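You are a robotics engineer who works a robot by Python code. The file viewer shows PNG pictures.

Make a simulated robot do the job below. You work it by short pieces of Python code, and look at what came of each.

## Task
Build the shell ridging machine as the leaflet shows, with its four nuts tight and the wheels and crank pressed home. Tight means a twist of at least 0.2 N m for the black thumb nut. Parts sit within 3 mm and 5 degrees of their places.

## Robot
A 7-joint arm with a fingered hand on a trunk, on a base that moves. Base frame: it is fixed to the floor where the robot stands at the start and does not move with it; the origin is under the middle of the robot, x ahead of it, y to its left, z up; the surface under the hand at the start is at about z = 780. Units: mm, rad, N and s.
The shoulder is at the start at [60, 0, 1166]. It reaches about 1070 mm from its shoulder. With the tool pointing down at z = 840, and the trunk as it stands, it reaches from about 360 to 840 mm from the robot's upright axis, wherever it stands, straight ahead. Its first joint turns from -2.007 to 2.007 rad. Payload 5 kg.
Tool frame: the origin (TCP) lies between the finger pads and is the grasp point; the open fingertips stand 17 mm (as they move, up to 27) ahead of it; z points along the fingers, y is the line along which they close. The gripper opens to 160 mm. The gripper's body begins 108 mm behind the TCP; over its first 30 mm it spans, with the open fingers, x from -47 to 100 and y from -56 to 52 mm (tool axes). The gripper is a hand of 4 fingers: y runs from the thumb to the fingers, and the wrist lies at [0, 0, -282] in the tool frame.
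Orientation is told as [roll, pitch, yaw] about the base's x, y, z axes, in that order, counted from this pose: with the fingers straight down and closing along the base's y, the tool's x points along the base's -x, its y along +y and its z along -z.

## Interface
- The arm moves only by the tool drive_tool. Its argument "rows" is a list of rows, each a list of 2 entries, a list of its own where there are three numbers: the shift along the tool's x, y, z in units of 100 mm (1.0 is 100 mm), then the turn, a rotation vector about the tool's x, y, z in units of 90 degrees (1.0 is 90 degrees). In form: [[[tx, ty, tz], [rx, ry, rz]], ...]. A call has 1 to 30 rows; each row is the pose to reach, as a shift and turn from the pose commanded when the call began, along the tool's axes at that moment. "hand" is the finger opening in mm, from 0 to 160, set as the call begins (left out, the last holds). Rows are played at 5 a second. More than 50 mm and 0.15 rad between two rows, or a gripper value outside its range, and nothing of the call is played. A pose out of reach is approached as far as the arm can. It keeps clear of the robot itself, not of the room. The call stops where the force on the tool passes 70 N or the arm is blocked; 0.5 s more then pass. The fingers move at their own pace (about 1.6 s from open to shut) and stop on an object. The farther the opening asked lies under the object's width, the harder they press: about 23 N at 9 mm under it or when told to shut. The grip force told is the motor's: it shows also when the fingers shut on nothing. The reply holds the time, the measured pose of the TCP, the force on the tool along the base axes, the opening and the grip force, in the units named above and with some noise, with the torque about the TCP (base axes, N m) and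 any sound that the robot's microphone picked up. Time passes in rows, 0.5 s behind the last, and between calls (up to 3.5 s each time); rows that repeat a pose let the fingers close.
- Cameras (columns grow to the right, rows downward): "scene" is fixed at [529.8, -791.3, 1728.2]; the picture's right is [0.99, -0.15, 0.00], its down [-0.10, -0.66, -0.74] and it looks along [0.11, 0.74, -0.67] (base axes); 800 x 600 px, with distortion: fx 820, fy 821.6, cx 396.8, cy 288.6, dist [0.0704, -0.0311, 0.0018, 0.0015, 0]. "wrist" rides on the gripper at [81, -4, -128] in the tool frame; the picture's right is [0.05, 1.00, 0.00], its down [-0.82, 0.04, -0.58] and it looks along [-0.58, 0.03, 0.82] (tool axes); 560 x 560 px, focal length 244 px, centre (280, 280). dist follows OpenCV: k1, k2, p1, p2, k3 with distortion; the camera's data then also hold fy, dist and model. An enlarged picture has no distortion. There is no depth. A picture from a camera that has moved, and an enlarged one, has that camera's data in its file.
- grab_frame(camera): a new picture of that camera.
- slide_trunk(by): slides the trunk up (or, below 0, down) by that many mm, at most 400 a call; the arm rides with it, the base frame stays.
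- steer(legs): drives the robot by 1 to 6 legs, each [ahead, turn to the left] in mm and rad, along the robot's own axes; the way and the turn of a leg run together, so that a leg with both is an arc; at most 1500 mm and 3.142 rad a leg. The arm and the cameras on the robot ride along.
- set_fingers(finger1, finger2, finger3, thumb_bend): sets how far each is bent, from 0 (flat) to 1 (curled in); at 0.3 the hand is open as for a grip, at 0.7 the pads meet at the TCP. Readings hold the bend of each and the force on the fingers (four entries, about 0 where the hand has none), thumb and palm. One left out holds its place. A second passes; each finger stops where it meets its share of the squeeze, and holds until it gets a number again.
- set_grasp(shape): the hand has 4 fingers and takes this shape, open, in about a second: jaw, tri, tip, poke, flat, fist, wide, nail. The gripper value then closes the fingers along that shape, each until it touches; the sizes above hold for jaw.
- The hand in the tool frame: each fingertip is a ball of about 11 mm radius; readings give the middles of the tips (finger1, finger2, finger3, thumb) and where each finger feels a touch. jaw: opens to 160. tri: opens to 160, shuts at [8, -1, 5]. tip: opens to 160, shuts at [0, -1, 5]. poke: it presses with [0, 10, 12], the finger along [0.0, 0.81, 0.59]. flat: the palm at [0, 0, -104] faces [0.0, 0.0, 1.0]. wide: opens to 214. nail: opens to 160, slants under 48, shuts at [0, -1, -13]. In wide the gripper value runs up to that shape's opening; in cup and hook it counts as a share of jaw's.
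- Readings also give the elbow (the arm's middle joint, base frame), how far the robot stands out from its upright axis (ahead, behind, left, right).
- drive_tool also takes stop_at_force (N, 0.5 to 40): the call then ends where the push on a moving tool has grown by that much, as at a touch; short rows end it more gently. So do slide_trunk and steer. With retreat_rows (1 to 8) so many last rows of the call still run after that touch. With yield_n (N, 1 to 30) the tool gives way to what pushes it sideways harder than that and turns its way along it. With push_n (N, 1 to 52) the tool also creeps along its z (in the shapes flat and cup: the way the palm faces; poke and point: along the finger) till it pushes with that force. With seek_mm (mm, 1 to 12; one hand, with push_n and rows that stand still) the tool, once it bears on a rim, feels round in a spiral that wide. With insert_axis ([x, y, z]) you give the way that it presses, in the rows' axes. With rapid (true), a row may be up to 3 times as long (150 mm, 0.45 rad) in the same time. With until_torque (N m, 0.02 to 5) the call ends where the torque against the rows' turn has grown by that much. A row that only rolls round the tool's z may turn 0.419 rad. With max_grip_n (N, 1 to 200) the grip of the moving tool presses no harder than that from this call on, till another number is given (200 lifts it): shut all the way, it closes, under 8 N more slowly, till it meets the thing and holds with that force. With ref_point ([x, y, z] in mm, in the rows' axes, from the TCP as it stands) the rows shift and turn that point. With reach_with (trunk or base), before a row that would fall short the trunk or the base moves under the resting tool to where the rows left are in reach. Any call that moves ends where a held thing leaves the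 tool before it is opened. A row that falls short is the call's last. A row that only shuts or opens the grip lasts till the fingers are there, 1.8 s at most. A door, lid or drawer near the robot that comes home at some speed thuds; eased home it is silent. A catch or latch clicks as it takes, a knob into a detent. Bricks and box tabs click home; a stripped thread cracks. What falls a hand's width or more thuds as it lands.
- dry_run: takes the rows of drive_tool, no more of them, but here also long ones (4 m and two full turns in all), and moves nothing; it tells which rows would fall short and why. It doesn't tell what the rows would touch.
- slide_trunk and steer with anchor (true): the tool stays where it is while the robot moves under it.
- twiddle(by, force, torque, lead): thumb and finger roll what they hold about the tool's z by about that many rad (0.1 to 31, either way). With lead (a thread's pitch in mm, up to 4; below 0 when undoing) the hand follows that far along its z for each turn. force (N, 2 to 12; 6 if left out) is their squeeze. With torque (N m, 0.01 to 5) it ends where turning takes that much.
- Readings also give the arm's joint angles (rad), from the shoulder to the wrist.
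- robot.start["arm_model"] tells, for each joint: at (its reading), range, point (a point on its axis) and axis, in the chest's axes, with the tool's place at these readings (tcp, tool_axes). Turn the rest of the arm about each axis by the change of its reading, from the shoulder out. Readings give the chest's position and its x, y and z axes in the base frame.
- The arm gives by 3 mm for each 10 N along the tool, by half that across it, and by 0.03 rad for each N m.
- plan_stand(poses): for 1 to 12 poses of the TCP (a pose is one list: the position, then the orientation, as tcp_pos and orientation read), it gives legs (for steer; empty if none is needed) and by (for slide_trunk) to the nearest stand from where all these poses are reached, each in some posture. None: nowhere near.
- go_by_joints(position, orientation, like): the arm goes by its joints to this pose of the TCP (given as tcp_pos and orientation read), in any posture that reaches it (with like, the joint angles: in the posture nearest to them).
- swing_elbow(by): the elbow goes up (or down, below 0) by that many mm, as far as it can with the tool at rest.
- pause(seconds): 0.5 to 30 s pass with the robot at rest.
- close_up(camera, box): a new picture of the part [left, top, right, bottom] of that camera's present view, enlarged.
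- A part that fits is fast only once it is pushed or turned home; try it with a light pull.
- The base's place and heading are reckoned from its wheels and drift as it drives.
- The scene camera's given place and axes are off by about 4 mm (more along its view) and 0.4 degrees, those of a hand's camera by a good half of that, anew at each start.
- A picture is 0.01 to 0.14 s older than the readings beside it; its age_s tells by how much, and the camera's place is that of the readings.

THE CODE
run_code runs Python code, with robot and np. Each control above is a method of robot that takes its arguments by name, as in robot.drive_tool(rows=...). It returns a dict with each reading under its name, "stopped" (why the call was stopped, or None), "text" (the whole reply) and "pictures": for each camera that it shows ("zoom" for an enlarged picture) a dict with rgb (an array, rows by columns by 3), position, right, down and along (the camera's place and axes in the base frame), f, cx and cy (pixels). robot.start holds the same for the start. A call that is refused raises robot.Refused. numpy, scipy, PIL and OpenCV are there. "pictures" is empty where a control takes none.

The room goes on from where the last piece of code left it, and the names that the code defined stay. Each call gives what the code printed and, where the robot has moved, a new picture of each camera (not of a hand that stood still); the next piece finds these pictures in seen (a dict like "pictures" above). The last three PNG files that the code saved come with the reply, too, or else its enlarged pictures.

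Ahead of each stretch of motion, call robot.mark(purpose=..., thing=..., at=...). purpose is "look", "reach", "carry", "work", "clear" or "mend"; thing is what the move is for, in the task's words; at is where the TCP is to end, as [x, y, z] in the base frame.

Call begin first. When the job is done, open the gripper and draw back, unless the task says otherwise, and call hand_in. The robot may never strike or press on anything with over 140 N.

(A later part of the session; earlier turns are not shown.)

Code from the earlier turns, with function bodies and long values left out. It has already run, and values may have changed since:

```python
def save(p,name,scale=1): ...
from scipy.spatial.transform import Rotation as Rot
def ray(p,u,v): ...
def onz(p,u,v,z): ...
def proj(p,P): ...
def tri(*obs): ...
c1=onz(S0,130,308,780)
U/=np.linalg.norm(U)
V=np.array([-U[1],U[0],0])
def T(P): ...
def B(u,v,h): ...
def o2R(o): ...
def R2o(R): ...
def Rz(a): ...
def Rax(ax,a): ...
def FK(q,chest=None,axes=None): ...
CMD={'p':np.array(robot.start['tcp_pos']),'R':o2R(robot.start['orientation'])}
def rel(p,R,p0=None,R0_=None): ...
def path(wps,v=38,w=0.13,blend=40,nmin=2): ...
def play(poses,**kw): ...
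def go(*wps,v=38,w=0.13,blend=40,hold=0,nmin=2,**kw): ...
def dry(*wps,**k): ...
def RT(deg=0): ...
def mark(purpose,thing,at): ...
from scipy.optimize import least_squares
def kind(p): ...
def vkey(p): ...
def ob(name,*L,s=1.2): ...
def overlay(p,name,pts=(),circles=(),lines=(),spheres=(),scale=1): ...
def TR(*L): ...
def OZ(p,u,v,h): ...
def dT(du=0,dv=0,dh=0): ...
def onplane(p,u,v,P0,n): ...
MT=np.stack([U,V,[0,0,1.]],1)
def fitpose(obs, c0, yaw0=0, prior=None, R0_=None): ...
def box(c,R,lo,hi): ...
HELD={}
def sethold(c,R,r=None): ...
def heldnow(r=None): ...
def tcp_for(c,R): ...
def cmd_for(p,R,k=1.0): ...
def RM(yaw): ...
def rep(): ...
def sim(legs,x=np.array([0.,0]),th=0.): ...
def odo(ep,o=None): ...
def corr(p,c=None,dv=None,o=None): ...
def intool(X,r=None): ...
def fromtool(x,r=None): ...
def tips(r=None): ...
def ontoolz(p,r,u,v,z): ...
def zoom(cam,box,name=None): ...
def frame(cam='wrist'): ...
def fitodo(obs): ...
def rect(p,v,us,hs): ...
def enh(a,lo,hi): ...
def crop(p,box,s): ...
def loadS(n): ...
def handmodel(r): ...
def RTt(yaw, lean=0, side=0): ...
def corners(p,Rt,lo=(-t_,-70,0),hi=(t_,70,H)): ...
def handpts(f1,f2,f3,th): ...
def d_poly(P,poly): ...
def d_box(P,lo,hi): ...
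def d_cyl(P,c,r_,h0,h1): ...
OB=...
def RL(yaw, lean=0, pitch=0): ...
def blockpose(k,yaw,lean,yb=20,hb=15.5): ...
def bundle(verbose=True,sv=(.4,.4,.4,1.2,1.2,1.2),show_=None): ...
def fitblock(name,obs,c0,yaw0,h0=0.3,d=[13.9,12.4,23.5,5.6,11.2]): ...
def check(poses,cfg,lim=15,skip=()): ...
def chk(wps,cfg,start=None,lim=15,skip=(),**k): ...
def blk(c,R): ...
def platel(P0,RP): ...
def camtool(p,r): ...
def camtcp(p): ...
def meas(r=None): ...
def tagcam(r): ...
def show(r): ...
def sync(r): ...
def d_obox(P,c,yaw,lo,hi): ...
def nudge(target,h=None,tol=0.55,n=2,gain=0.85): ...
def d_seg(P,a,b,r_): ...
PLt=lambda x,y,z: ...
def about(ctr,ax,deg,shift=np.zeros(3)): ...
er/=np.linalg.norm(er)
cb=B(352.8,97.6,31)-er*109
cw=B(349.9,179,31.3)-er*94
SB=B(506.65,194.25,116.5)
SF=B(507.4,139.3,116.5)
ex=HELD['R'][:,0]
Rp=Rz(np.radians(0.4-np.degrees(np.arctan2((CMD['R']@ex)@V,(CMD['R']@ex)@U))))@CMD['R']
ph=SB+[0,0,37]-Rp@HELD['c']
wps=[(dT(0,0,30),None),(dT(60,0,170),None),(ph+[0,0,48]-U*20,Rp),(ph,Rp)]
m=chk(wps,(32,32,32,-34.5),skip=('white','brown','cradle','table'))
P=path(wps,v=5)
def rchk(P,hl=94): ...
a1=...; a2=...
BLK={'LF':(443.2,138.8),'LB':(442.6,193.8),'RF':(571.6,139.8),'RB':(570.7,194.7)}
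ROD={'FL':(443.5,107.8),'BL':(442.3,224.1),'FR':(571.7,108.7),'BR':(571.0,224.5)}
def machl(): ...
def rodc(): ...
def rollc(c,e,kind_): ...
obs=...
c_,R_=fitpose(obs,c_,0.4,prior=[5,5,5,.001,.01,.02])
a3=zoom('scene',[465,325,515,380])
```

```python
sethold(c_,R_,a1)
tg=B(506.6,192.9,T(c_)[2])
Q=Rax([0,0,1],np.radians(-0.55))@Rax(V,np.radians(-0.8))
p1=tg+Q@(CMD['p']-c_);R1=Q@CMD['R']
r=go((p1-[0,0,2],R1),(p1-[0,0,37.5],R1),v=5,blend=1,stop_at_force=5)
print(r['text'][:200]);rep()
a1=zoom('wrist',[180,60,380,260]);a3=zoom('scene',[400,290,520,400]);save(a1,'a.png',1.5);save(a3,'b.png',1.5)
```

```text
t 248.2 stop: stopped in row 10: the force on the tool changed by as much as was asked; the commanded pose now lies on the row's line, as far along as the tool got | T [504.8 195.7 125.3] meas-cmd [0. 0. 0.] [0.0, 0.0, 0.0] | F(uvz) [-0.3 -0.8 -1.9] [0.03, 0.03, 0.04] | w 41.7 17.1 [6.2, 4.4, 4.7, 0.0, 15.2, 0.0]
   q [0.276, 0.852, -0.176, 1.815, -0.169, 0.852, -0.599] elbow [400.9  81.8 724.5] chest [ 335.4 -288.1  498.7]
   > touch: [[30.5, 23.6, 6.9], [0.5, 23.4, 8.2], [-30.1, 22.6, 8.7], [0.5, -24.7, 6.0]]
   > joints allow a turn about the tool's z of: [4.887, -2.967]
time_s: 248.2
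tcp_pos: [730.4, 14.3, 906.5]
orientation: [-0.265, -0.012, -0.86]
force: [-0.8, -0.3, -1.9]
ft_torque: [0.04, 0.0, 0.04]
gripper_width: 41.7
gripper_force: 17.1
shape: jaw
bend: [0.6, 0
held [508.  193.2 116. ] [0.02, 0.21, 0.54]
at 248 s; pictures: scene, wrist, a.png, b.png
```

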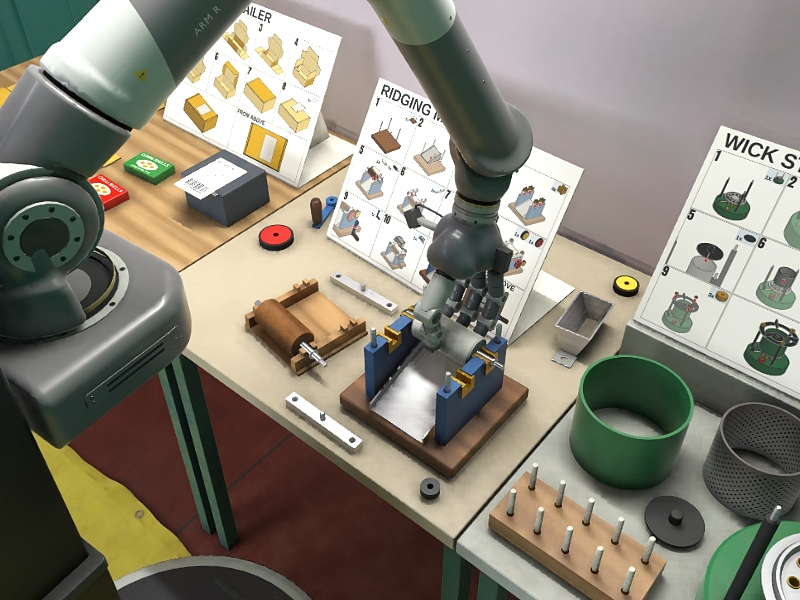

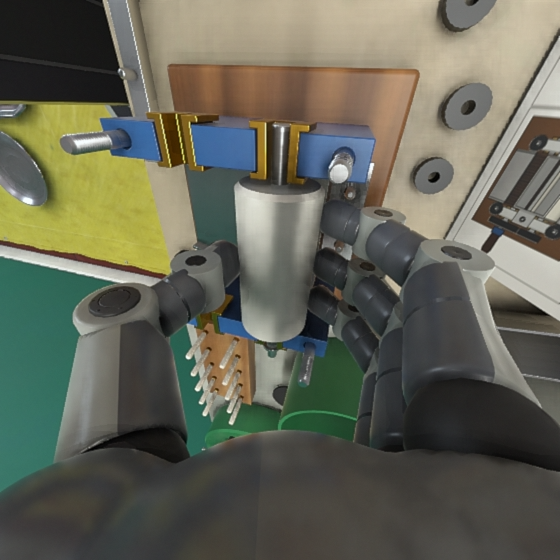

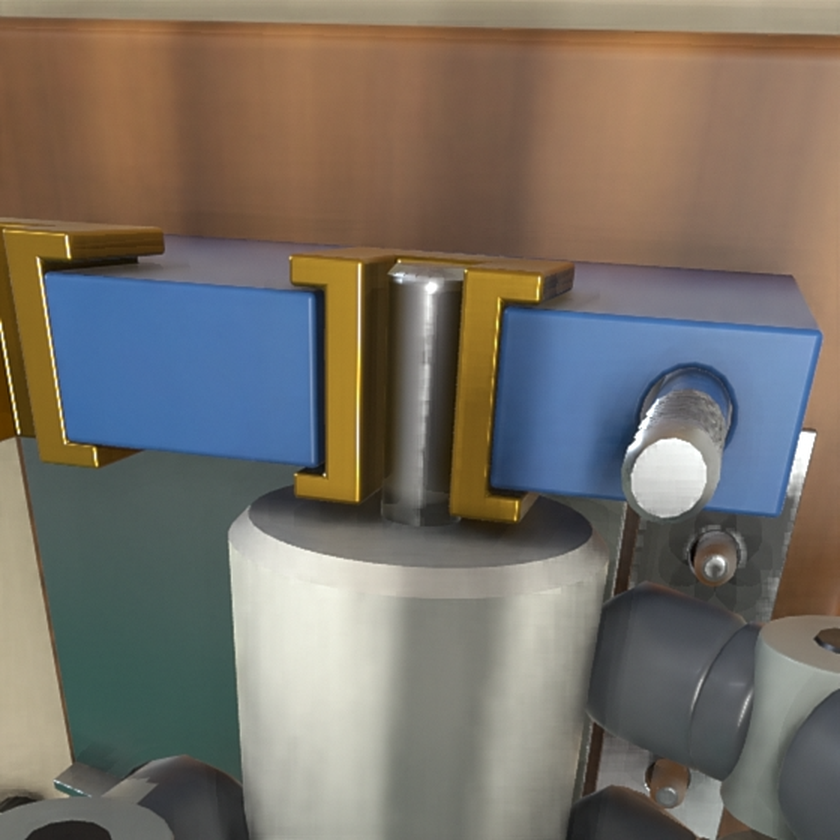

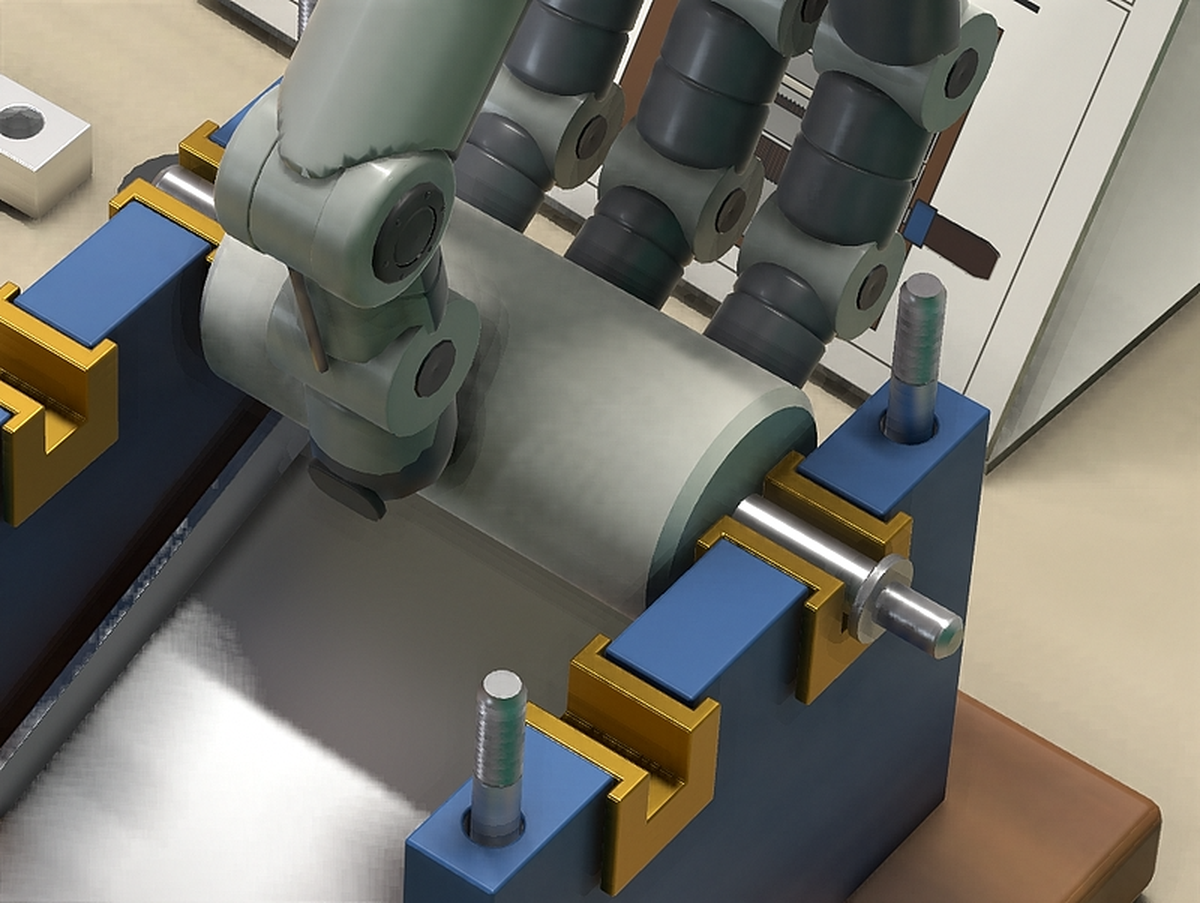

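```python
mark('clear','white roller',dT(0,0,99))
r=play([(dT(0,0,-1),CMD['R'])]*4,hand=58)
print(r['gripper_width'])
if r['gripper_width']>54:
    r=robot.slide_trunk(by=100);tagcam(r);pp=CMD['p']+[0,0,100];Rk=CMD['R'];show(r);CMD['p']=pp
    OB['white']=lambda P:d_seg(P,(457,192.6,116.5),(557,193.2,116.5),24)
    Rb=RL(-98.6,8);cb2=cb+0.7*U-1*V;pg=cb2-Rb[:,2]*6
    wps=[(B(350,135,200),RL(-95,0)),(pg-Rb[:,2]*95,Rb),(pg-Rb[:,2]*33,Rb)]
    m=chk(wps,(39,39,39,-41));chk([(pg,Rb)],(39,39,39,-41),start=wps[-1])
    if m>8:
        mark('reach','brown roller',pg)
        r=go(*wps)
        a1=zoom('wrist',[130,80,430,380]);a2=zoom('scene',[400,290,520,400])
        overlay(a1,'a.png',circles=rollc(cb,er,'b'),scale=1.5);overlay(a2,'b.png',circles=rollc(B(507,192.9,116.5),RM(0.3)[:,0],'w'),scale=1.5)
```

```text
t 249.3 stop: None | T [504.3 195.4 125.5] meas-cmd [-0.5 -0.3  1.2] [-0.0, -0.07, -0.14] | F(uvz) [ 0.3 -0.8 -0.3] [0.01, -0.02, 0.01] | w 56.3 0.2 [0.0, 0.0, 0.1, 0.0, 0.1, 0.0]
   q [0.276, 0.853, -0.176, 1.812, -0.169, 0.852, -0.597] elbow [400.9  81.8 724.5] chest [ 335.3 -288.1  498.7]
   > mean force: [0.18, -0.05, -0.02]
   > joints allow a turn about the tool's z of: [4.887, -2.967]
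56.3
t 251.1 stop: None | T [505.1 197.  225.2] meas-cmd [  0.3   1.2 100.9] [-0.03, -0.08, -0.17] | F(uvz) [-0.6 -1.   0.1] [0.01, -0.01, -0.04] | w 56.5 0.2 [0.1, 0.0, 0.0, 0.1, 0.0, 0.0]
   q [0.278, 0.853, -0.173, 1.812, -0.173, 0.852, -0.593] elbow [403.2  78.9 823.3] chest [ 334.8 -288.4  598.7]
clear: {}
clear: {'brown': (3.5, 'f1', [246.0, 113.0, 37.0]), 'cradle': (11.6, 'thumb', [246.0, 113.0, 37.0])}
t 253.8 stop: None | T [242.2 111.7  70.3] meas-cmd [-2.8  3.6  0.7] [0.19, -0.38, -0.19] | F(uvz) [0.1 0.2 0.6] [-0.01, 0.01, -0.01] | w 56.6 0.1 [0.1, 0.0, 0.0, 0.0, 0.1, 0.1]
   q [-0.11, 1.096, 0.084, 2.262, 0.478, -0.428, 0.126] elbow [267.2 125.3 740.3] chest [ 334.8 -288.4  598.7]
   > joints allow a turn about the tool's z of: [3.84, -5.411]
at 254 s; pictures: scene, wrist, a.png, b.png
```

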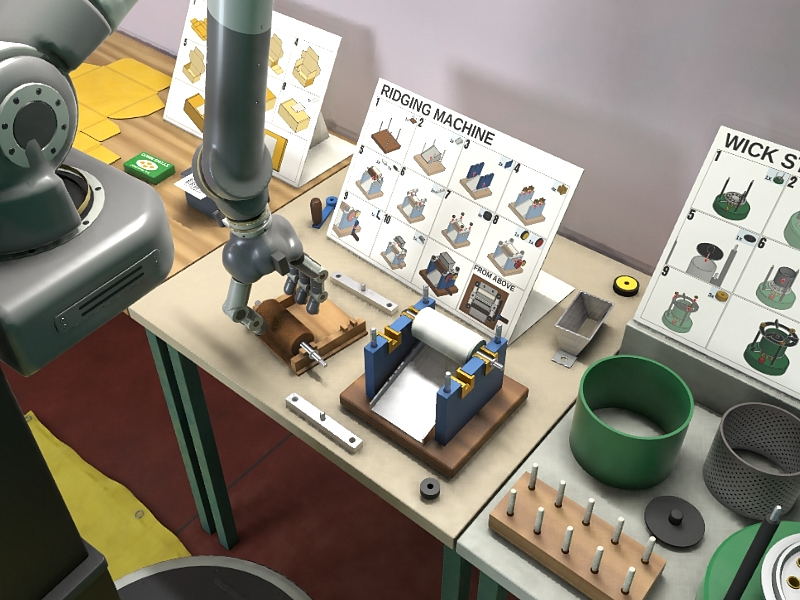

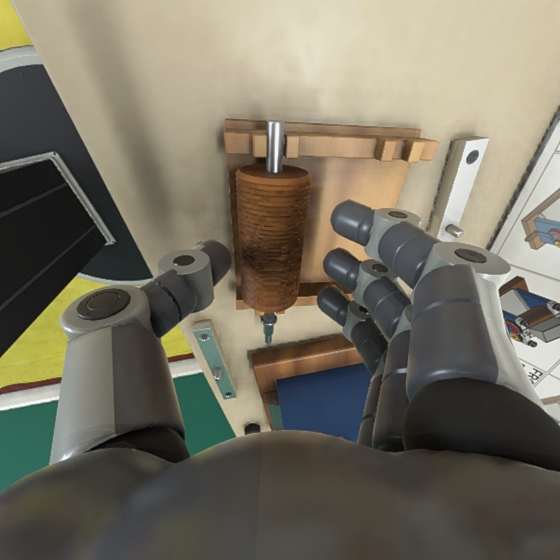

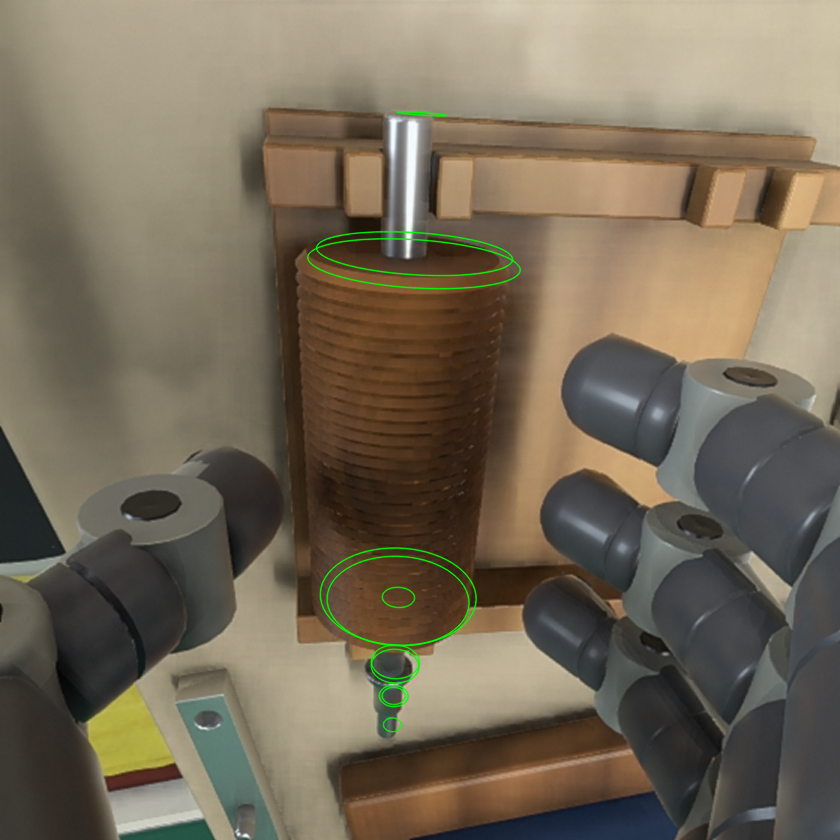

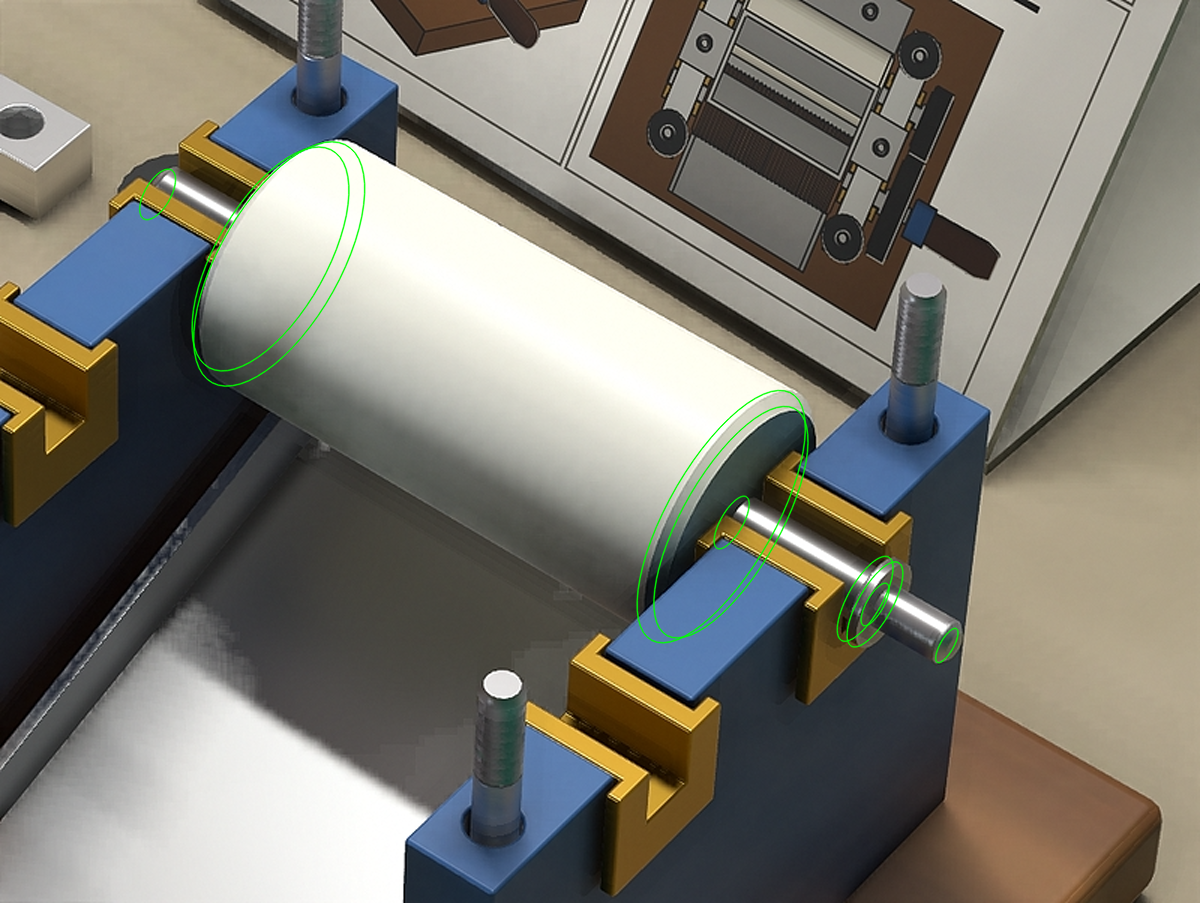

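```python
k=1.5
obs=[((-76,0,0),a1,408/k,116/k),((-50,0,0),a1,404/k,254/k),((78.5,0,0),a1,389/k,669/k),((109,0,0),a1,387/k,731/k)]
c_,R_=fitpose(obs,cb,-8.9,prior=[3,3,.5,.001,.003,.02])
pc,Rc=camtcp(a1);ct=Rc.T@(c_-pc);ax=Rc.T@R_[:,0];print('roller in tool',ct,np.round(ax,3).tolist())
d=ct-[0,0,6.3];pg=CMD['p']+CMD['R']@d;Rb=CMD['R']@Rax([0,0,1],-ax[1])
sv=dict(CMD);CMD['p'],CMD['R']=pg,Rb
Rp=RL(-89.55,47);dry((dT(0,0,60),None),(B(480,130,215),Rp),(SF-Rp[:,2]*6,Rp));CMD.update(sv)
if np.abs(d[:2]).max()<6:
    r=go((CMD['p']+CMD['R']@np.array([d[0],d[1],7]),Rb),(pg,Rb),v=12,blend=5)
    if not r['stopped'] and np.linalg.norm(r['force'])<4:
        r=play([(pg,Rb)]*4,hand=35,max_grip_n=20);print(r['fingertips'])
        a1=zoom('wrist',[130,80,430,380],'a.png')
```

```text
fit [245.4 112.1  32.1] rot about U,V,Z deg [-0.0, -0.17, 0.26] res [0.5 0.4 1.  1.5]
roller in tool [-2.9 -4.6 37.9] [-1.0, 0.002, 0.003]
13 would fall short: row 6, 7, 8, 9, 10, 11, 12 (row 6: joint 4 at its end (1 is at the shoulder); short by 32.0 mm and 0.087 rad; another posture of the arm reaches the last pose; with reach_with the robot looks for a place from which the rows are in reach)

t 255.2 stop: None | T [247.4 111.6  39.9] meas-cmd [-0.4  4.1  2.2] [0.26, -0.36, -0.18] | F(uvz) [-0.2 -0.6  0.2] [-0.02, 0.01, 0.01] | w 56.6 0.0 [0.1, 0.1, 0.0, 0.1, 0.0, 0.0]
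   q [-0.089, 1.183, 0.086, 2.208, 0.463, -0.469, 0.138] elbow [268.  140.5 706. ] chest [ 334.7 -288.4  598.7]
   > joints allow a turn about the tool's z of: [4.014, -4.887]
t 257.0 stop: None | T [247.3 111.5  39.8] meas-cmd [-0.6  4.   2.2] [0.26, -0.31, -0.17] | F(uvz) [ 0.3 -0.5  1.1] [-0.0, 0.06, 0.05] | w 43.5 19.8 [6.5, 5.8, 5.9, 0.0, 18.5, 0.1]
   q [-0.087, 1.185, 0.087, 2.208, 0.461, -0.469, 0.138] elbow [268.  140.5 706. ] chest [ 334.8 -288.5  598.7]
   > mean force: [-0.01, -0.33, 0.3]
   > touch: [[30.6, 24.1, 6.7], [0.0, 23.7, 6.8], [-29.8, 23.5, 7.3], [0.0, -22.9, 6.2]]
   > joints allow a turn about the tool's z of: [4.014, -4.887]
[[29.9, 32.3, 6.4], [0.0, 31.6, 5.3], [-29.9, 31.9, 6.4], [-0.7, -33.3, 3.9]]
at 257 s; pictures: scene, wrist, a.png
```

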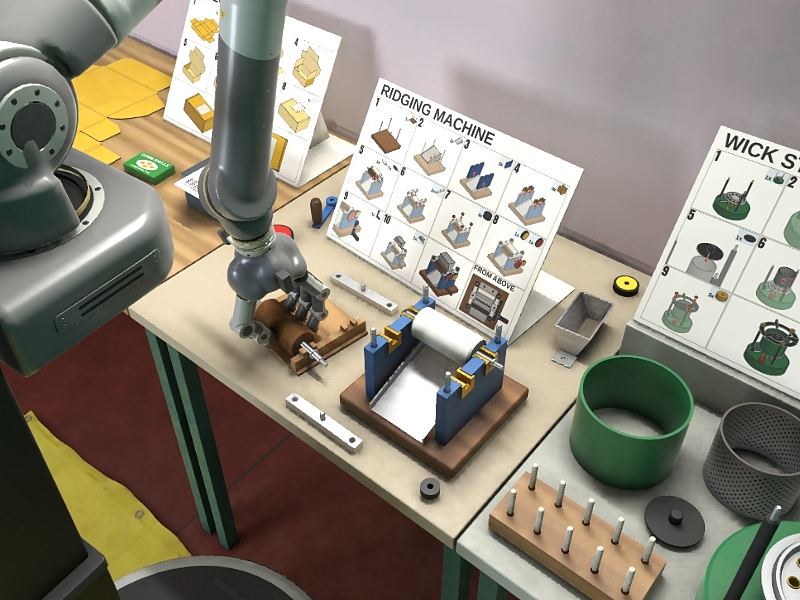

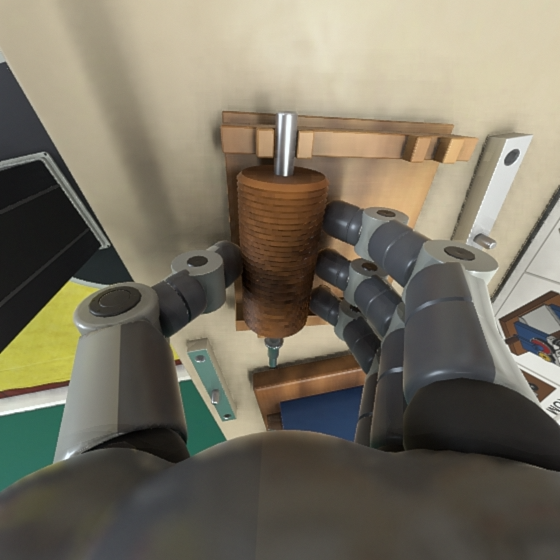

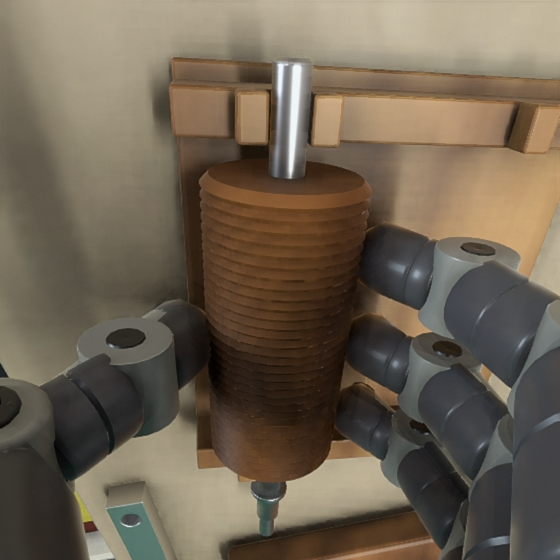

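```python
obs=[((-76,0,0),a1,292,62),((-50,0,0),a1,288,174),((78.5,0,0),a1,268,491),((109,0,0),a1,266,531)]
c_,R_=fitpose(obs,c_,-8.7,prior=[3,3,.5,.001,.003,.02]);sethold(c_,R_,a1);print(HELD['c'],HELD['R'][:,0].round(3).tolist())
SF=B(507.3,138.9,116.5)
def rollR(lean,yaw=0.3):
    R=RL(-90,lean);e=R@HELD['R'][:,0];return Rz(np.radians(yaw)-np.arctan2(e@V,e@U))@R
Rp=rollR(47);ph=SF+[0,0,37]-Rp@HELD['c']
wps=[(dT(0,0,30),None),(B(300,125,200),rollR(10,-5)),(B(495,137,205),rollR(22)),(ph,Rp)]
m=chk(wps,(32,32,32,-34.5),skip=('brown','cradle','table'));rchk(path(wps,v=5)[:-10],109)
chk([(ph-[0,0,37],Rp)],(32,32,32,-34.5),start=(ph,Rp));chk([(ph-[0,0,37],Rp)],(39,39,39,-41),start=(ph-[0,0,37]-Rp[:,2]*80,Rp))
dry(*wps,(ph-[0,0,37],Rp),(ph-[0,0,37]-Rp[:,2]*30,Rp))
```

```text
fit [245.7 113.1  33. ] rot about U,V,Z deg [-0.0, -0.23, 0.06] res [1.  2.5 3.2 0.5]
[1.9 0.4 6.9] [-1.0, 0.0, 0.001]
clear: {}
roller {}
clear: {'white': (6.2, 'f1', [509.0, 134.0, 121.0])}
clear: {'white': (5.9, 'f1', [509.0, 134.0, 121.0])}
17 every row is in reach
at 257 s; pictures: scene, wrist
```

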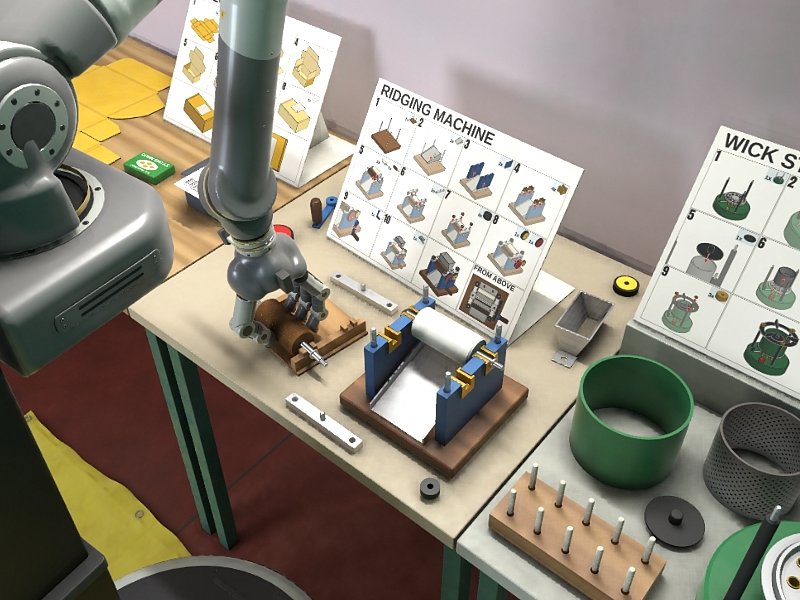

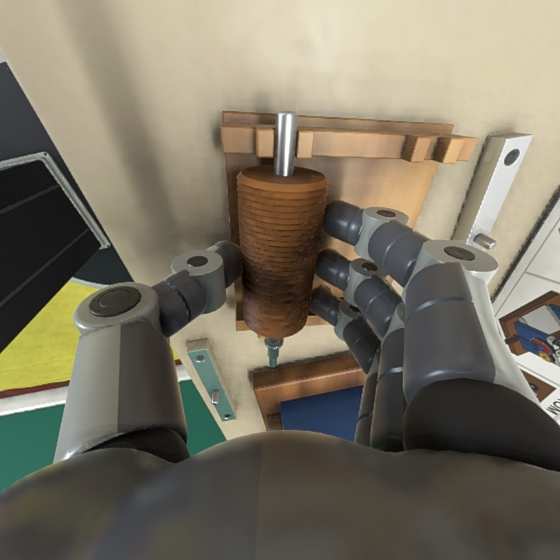

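```python
def seq(*parts):
    # parts: (waypoints, path kwargs); joined without slowing at the joints
    sv=dict(CMD);out=[]
    for w_,k_ in parts:
        out+=path(list(w_),**k_);CMD['p'],CMD['R']=out[-1]
    CMD.update(sv);return out
def rebase(k=1.0):
    pm,Rm=meas();CMD['p']=CMD['p']+k*(pm-CMD['p']);CMD['R']=Rot.from_rotvec(k*Rot.from_matrix(Rm@CMD['R'].T).as_rotvec()).as_matrix()@CMD['R']
rebase(0.7)
mark('carry','brown roller',SF-Rp@HELD['c'])
p0=CMD['p'];R0c=CMD['R']
rows=[(p0+[0,0,z],R0c) for z in (3,10,24)]
sv=dict(CMD);CMD['p']=rows[-1][0];rows+=path([(p0+[0,0,70],None)]+wps[1:],w=0.1)[1:];CMD.update(sv)
r=play(rows)
a1=zoom('wrist',[180,60,380,260]);a2=zoom('scene',[360,290,520,410])
BLK['LB']=(442.7,192.6);BLK['RB']=(570.4,193.2)
c_,R_=heldnow(a1);print(T(c_))
overlay(a1,'a.png',circles=rollc(c_,R_[:,0],'b')+rodc(),lines=machl(),scale=2);overlay(a2,'b.png',circles=rollc(c_,R_[:,0],'b')+rodc(),lines=machl(),scale=1.8)
```

```text
t 261.0 stop: None | T [509.9 133.9 156.7] meas-cmd [ 0.7  0.3 -1.2] [0.12, 0.08, -0.25] | F(uvz) [-0.4  0.  -2.5] [-0.04, 0.0, 0.06] | w 43.3 20.1 [5.8, 5.3, 5.7, 0.0, 18.3, 0.0]
   q [1.082, 1.147, 0.106, 2.419, -0.321, -1.232, -0.12] elbow [641.9 -27.9 721. ] chest [ 335.4 -287.8  597.8]
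   > touch: [[31.0, 23.5, 7.7], [-0.2, 23.7, 7.3], [-30.2, 24.4, 7.4], [0.2, -22.7, 5.7]]
   > joints allow a turn about the tool's z of: [4.363, -4.887]
[508.  139.2 152.3]
at 261 s; pictures: scene, wrist, a.png, b.png
```

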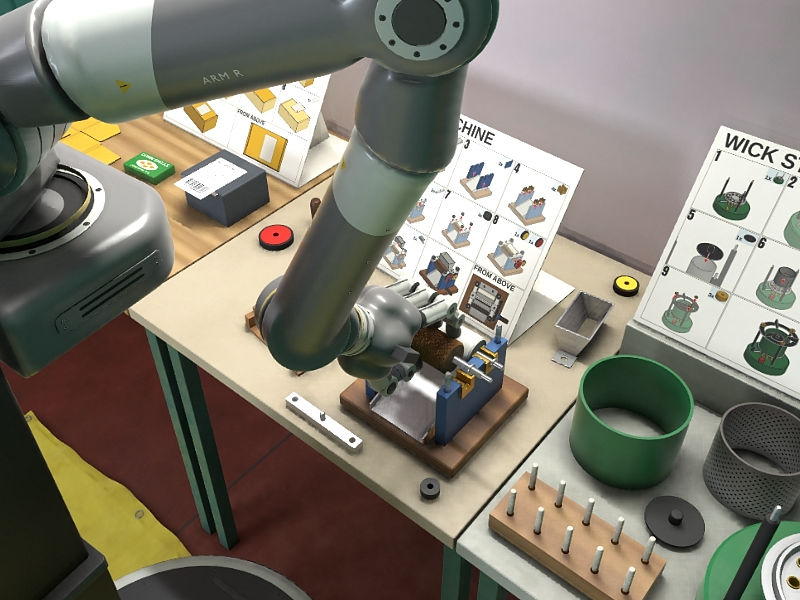

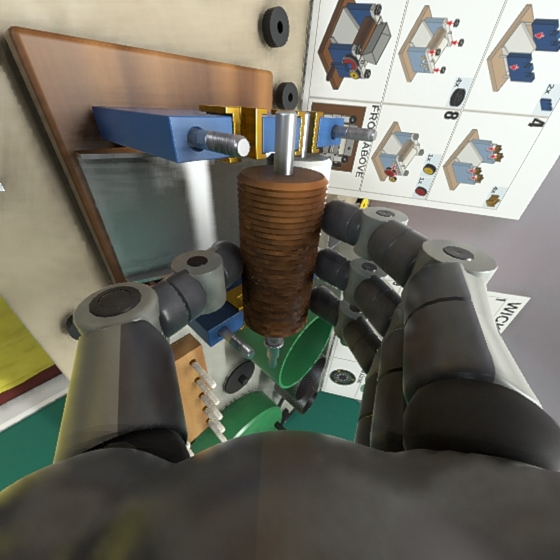

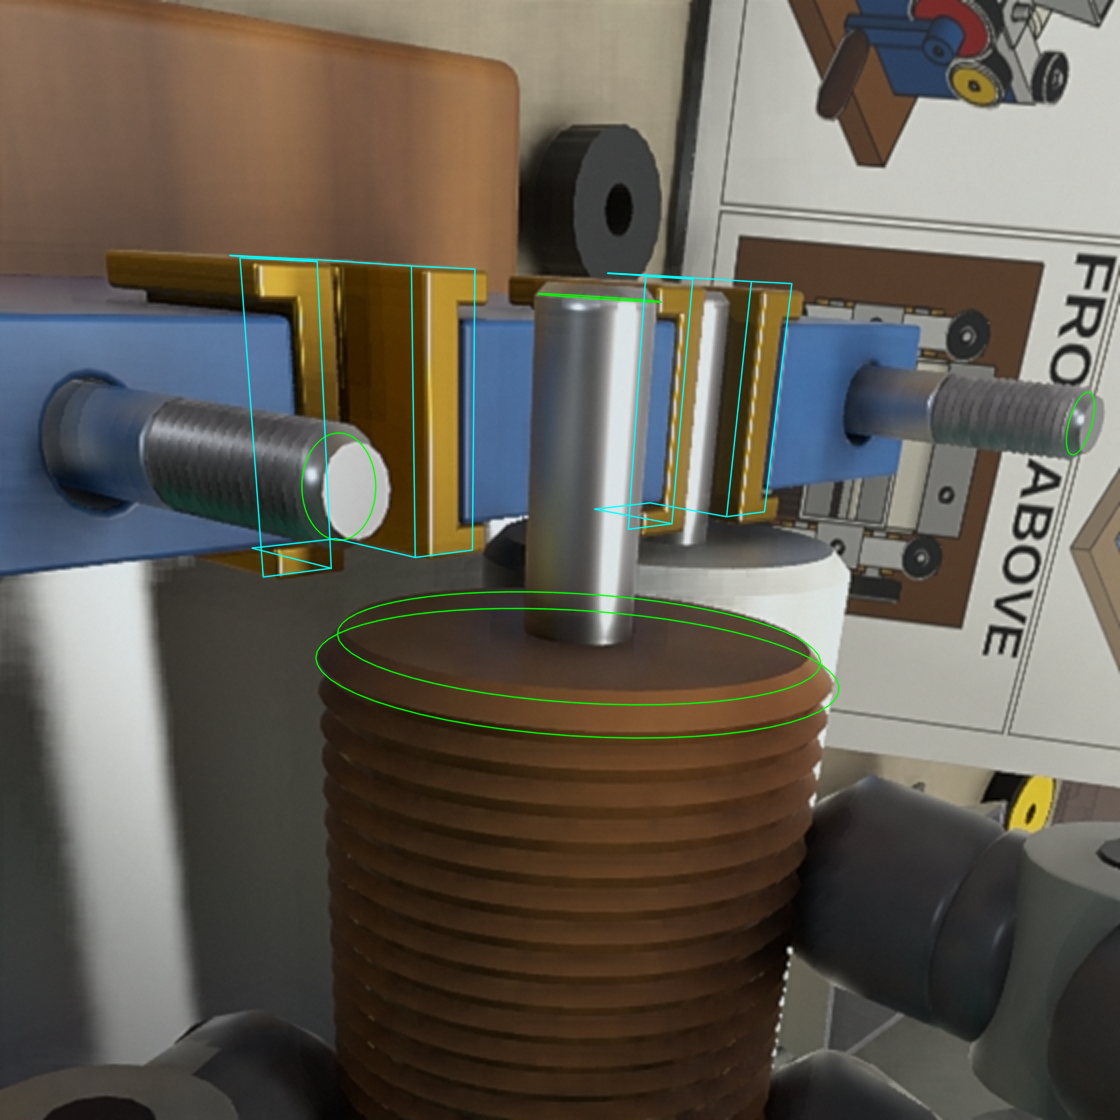

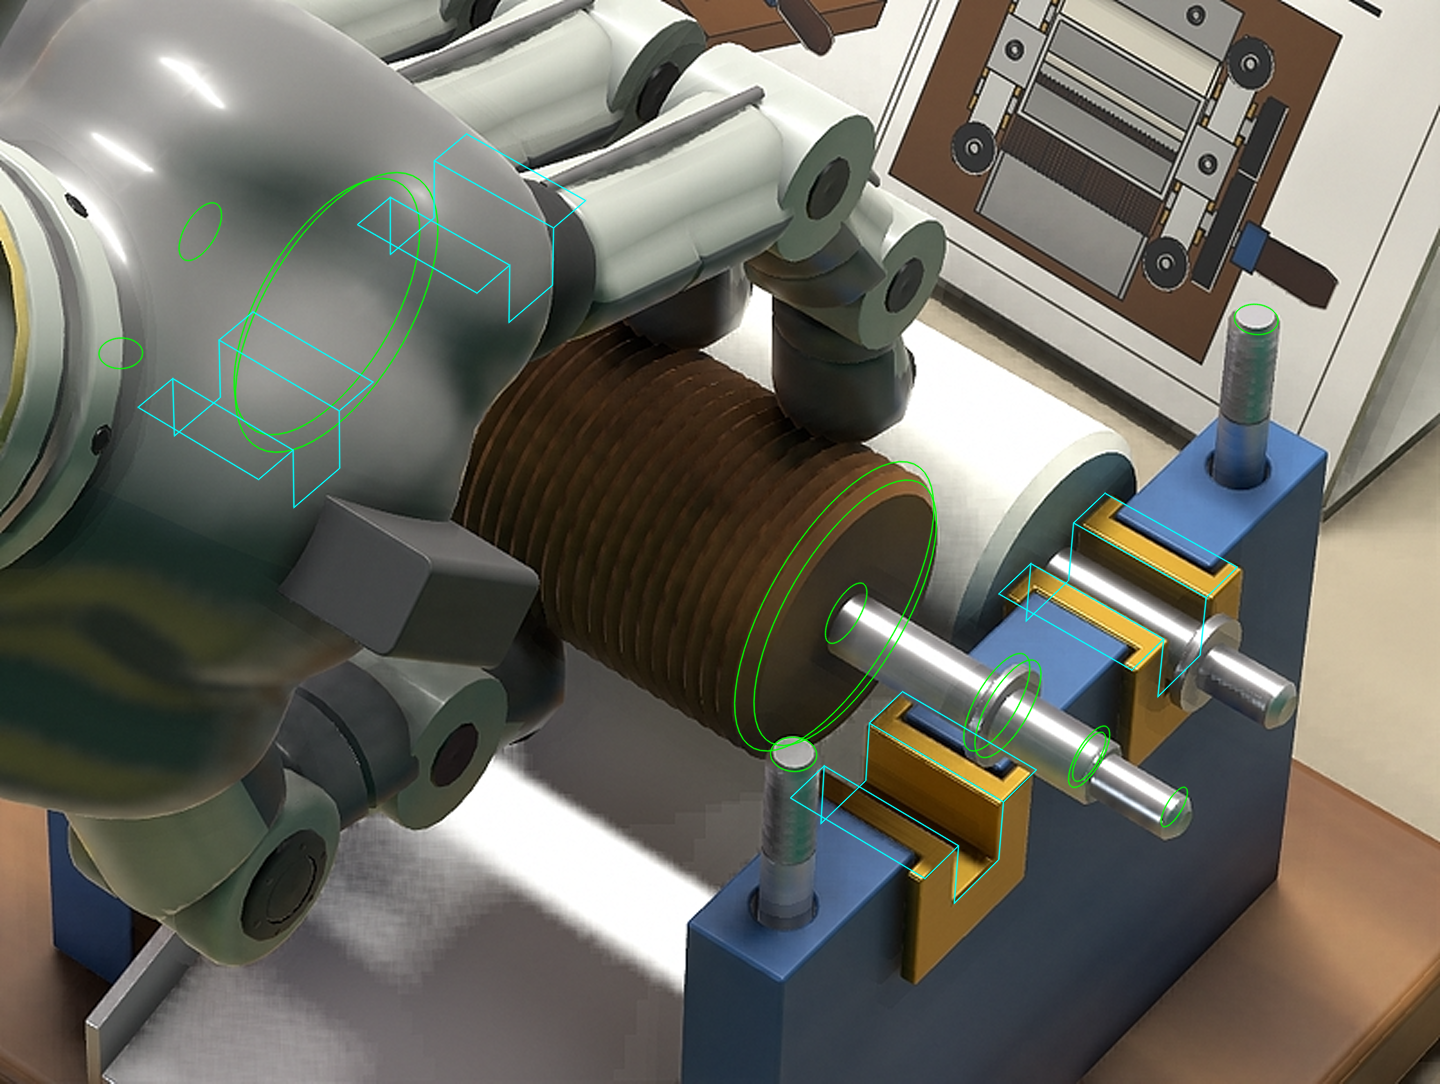

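```python
def relcam(p,obs,prior=(3,3,3,.006,.006,.006)):
    c=corr(p)
    def mk(x):
        q=dict(c);Q=Rot.from_rotvec(x[3:]).as_matrix();q['position']=c['position']+MT@x[:3]
        for k in ('right','down','along'): q[k]=Q@c[k]
        q['fixed']=True;return q
    f=lambda x:np.r_[np.ravel([proj(mk(x),P)-[u,v] for P,u,v in obs]),x/np.array(prior)]
    s=least_squares(f,np.zeros(6),loss='soft_l1',f_scale=1.5,x_scale=[1,1,1,.01,.01,.01])
    print('cam shift',s.x[:3],np.degrees(s.x[3:]).round(2).tolist(),'res',np.linalg.norm(f(s.x)[:-6].reshape(-1,2),axis=1));return mk(s.x)
af=relcam(a1,[(B(443.5,107.8,157),357/2,489/2),(B(442.3,224.1,157),1094/2,424/2),(B(430.8,124.9,124.3),254/2,262/2),(B(455.6,124.9,124.3),280/2,575/2),(B(430.8,144.4,124.3),428/2,271/2),(B(455.6,144.4,124.3),428/2,557/2),(B(430.8,152.7,124.3),486/2,272/2),(B(430.3,206.5,124.3),803/2,291/2),(B(455.1,206.5,124.3),777/2,519/2)])
obs=[((-76.8,0,0),af,597/2,288/2),((-50,0,0),af,579/2,634/2),((50,0,0),a2,848/1.8,626/1.8),((79.5,0,0),a2,1009/1.8,718/1.8),((94,0,0),a2,1094/1.8,768/1.8),((108.5,0,0),a2,1177/1.8,816/1.8)]
c_,R_=fitpose(obs,c_,0.3,prior=[2,2,2,.001,.01,.01])
print(T(c_-64*R_[:,0]),T(c_+64*R_[:,0]))
overlay(af,'a.png',circles=rollc(c_,R_[:,0],'b')+rodc(),lines=machl(),scale=2)
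a3=zoom('scene',[440,350,500,400]);overlay(a3,'b.png',circles=rollc(c_,R_[:,0],'b')+rodc(),lines=machl(),scale=1.5)
```

```text
cam shift [ 0.5 -0.7 -0.1] [0.03, 0.46, 0.05] res [0.5 1.  1.8 2.  0.7 1.6 2.1 1.6 2. ]
fit [508.  140.2 149.3] rot about U,V,Z deg [-0.0, 0.45, -0.03] res [0.4 0.8 1.6 1.5 0.9 1.3]
[444.  139.9 149.8] [572.  140.5 148.8]
at 261 s; pictures: a.png, b.png
```

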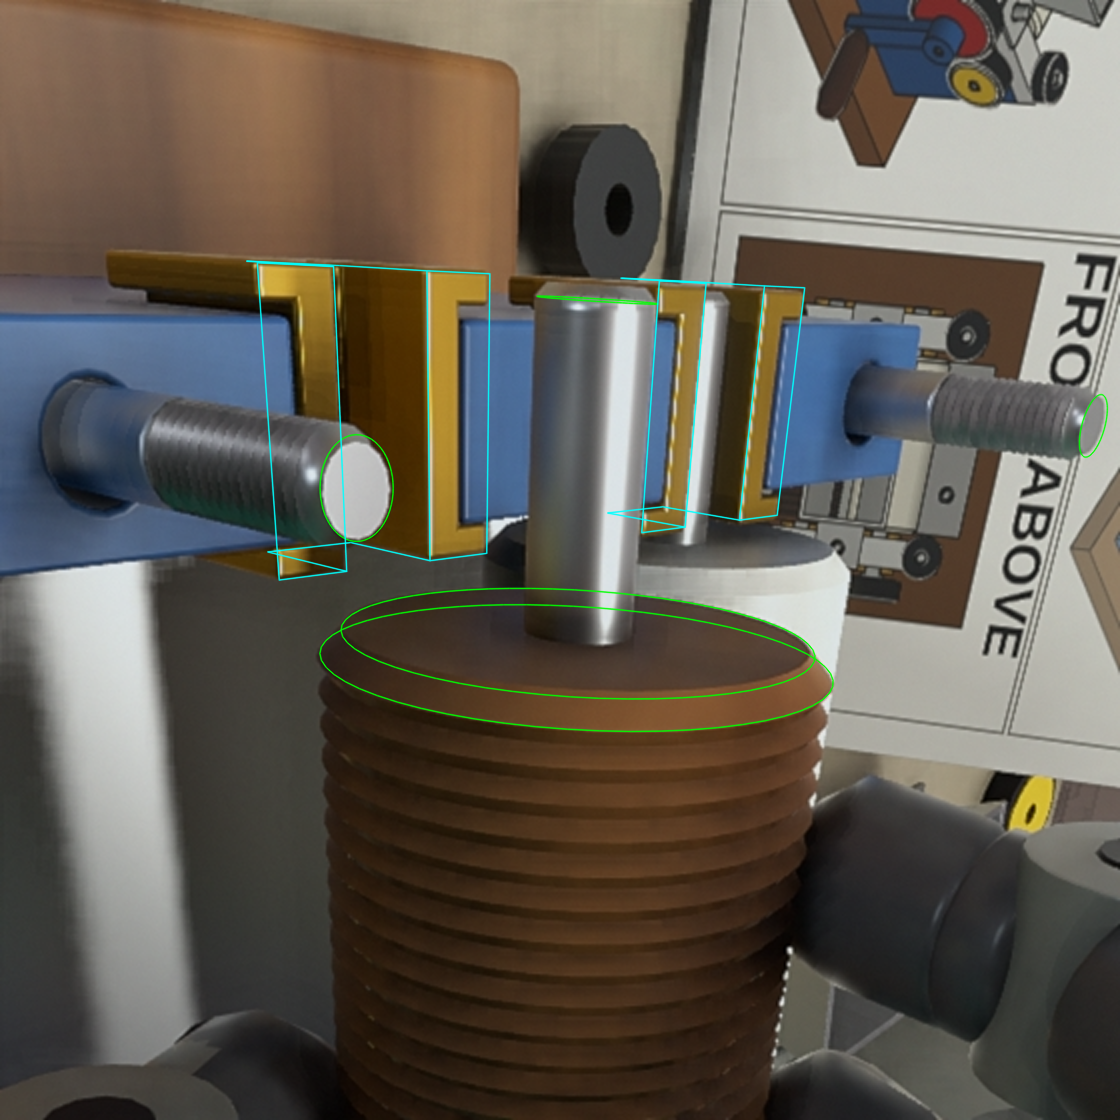

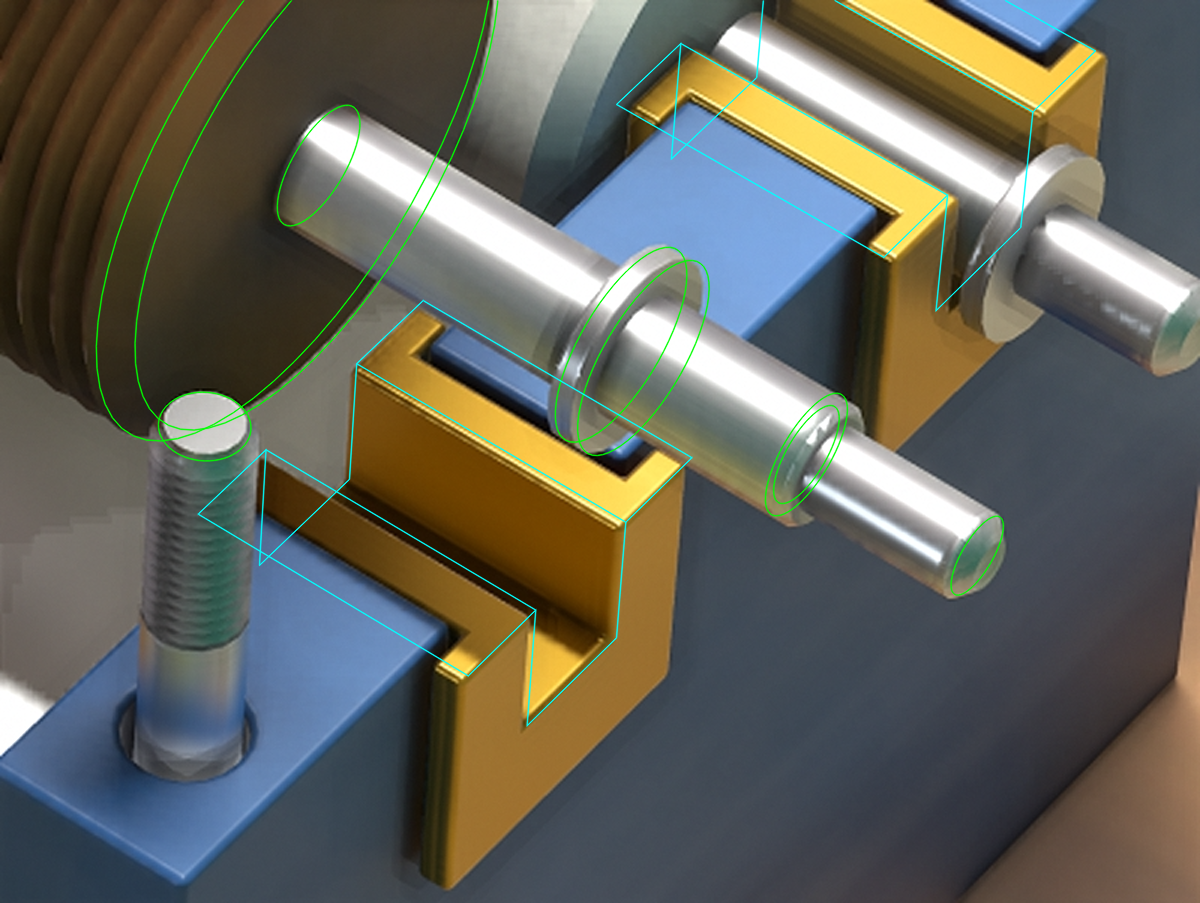

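```python
sethold(c_,R_,a1)
tg=B(507.1,139.1,T(c_)[2])
Q=Rax(V,np.radians(-0.4))
p1=tg+Q@(CMD['p']-c_);R1=Q@CMD['R']
r=go((p1-[0,0,2],R1),(p1-[0,0,35.5],R1),v=5,blend=1,stop_at_force=5)
rep()
a1=zoom('wrist',[180,60,380,260]);a3=zoom('scene',[420,330,520,410]);save(a1,'a.png',1.5);save(a3,'b.png',1.5)
```

```text
t 263.9 stop: stopped in row 10: the force on the tool changed by as much as was asked; the commanded pose now lies on the row's line, as far along as the tool got | T [510.2 132.5 124.4] meas-cmd [0. 0. 0.] [0.0, 0.0, 0.0] | F(uvz) [-0.1  0.2 -1.7] [0.03, 0.02, -0.01] | w 43.3 19.8 [6.3, 5.4, 5.6, 0.0, 18.3, 0.1]
   q [1.077, 1.239, 0.101, 2.354, -0.304, -1.251, -0.14] elbow [647.7 -22.1 684.9] chest [ 335.1 -287.8  597.8]
   > touch: [[30.3, 23.6, 7.5], [-0.2, 23.8, 6.6], [-29.8, 24.1, 7.3], [0.0, -22.9, 5.9]]
   > joints allow a turn about the tool's z of: [4.363, -4.712]
held [508.4 138.7 117. ] [-0.5, 0.06, 0.29]
at 264 s; pictures: scene, wrist, a.png, b.png
```

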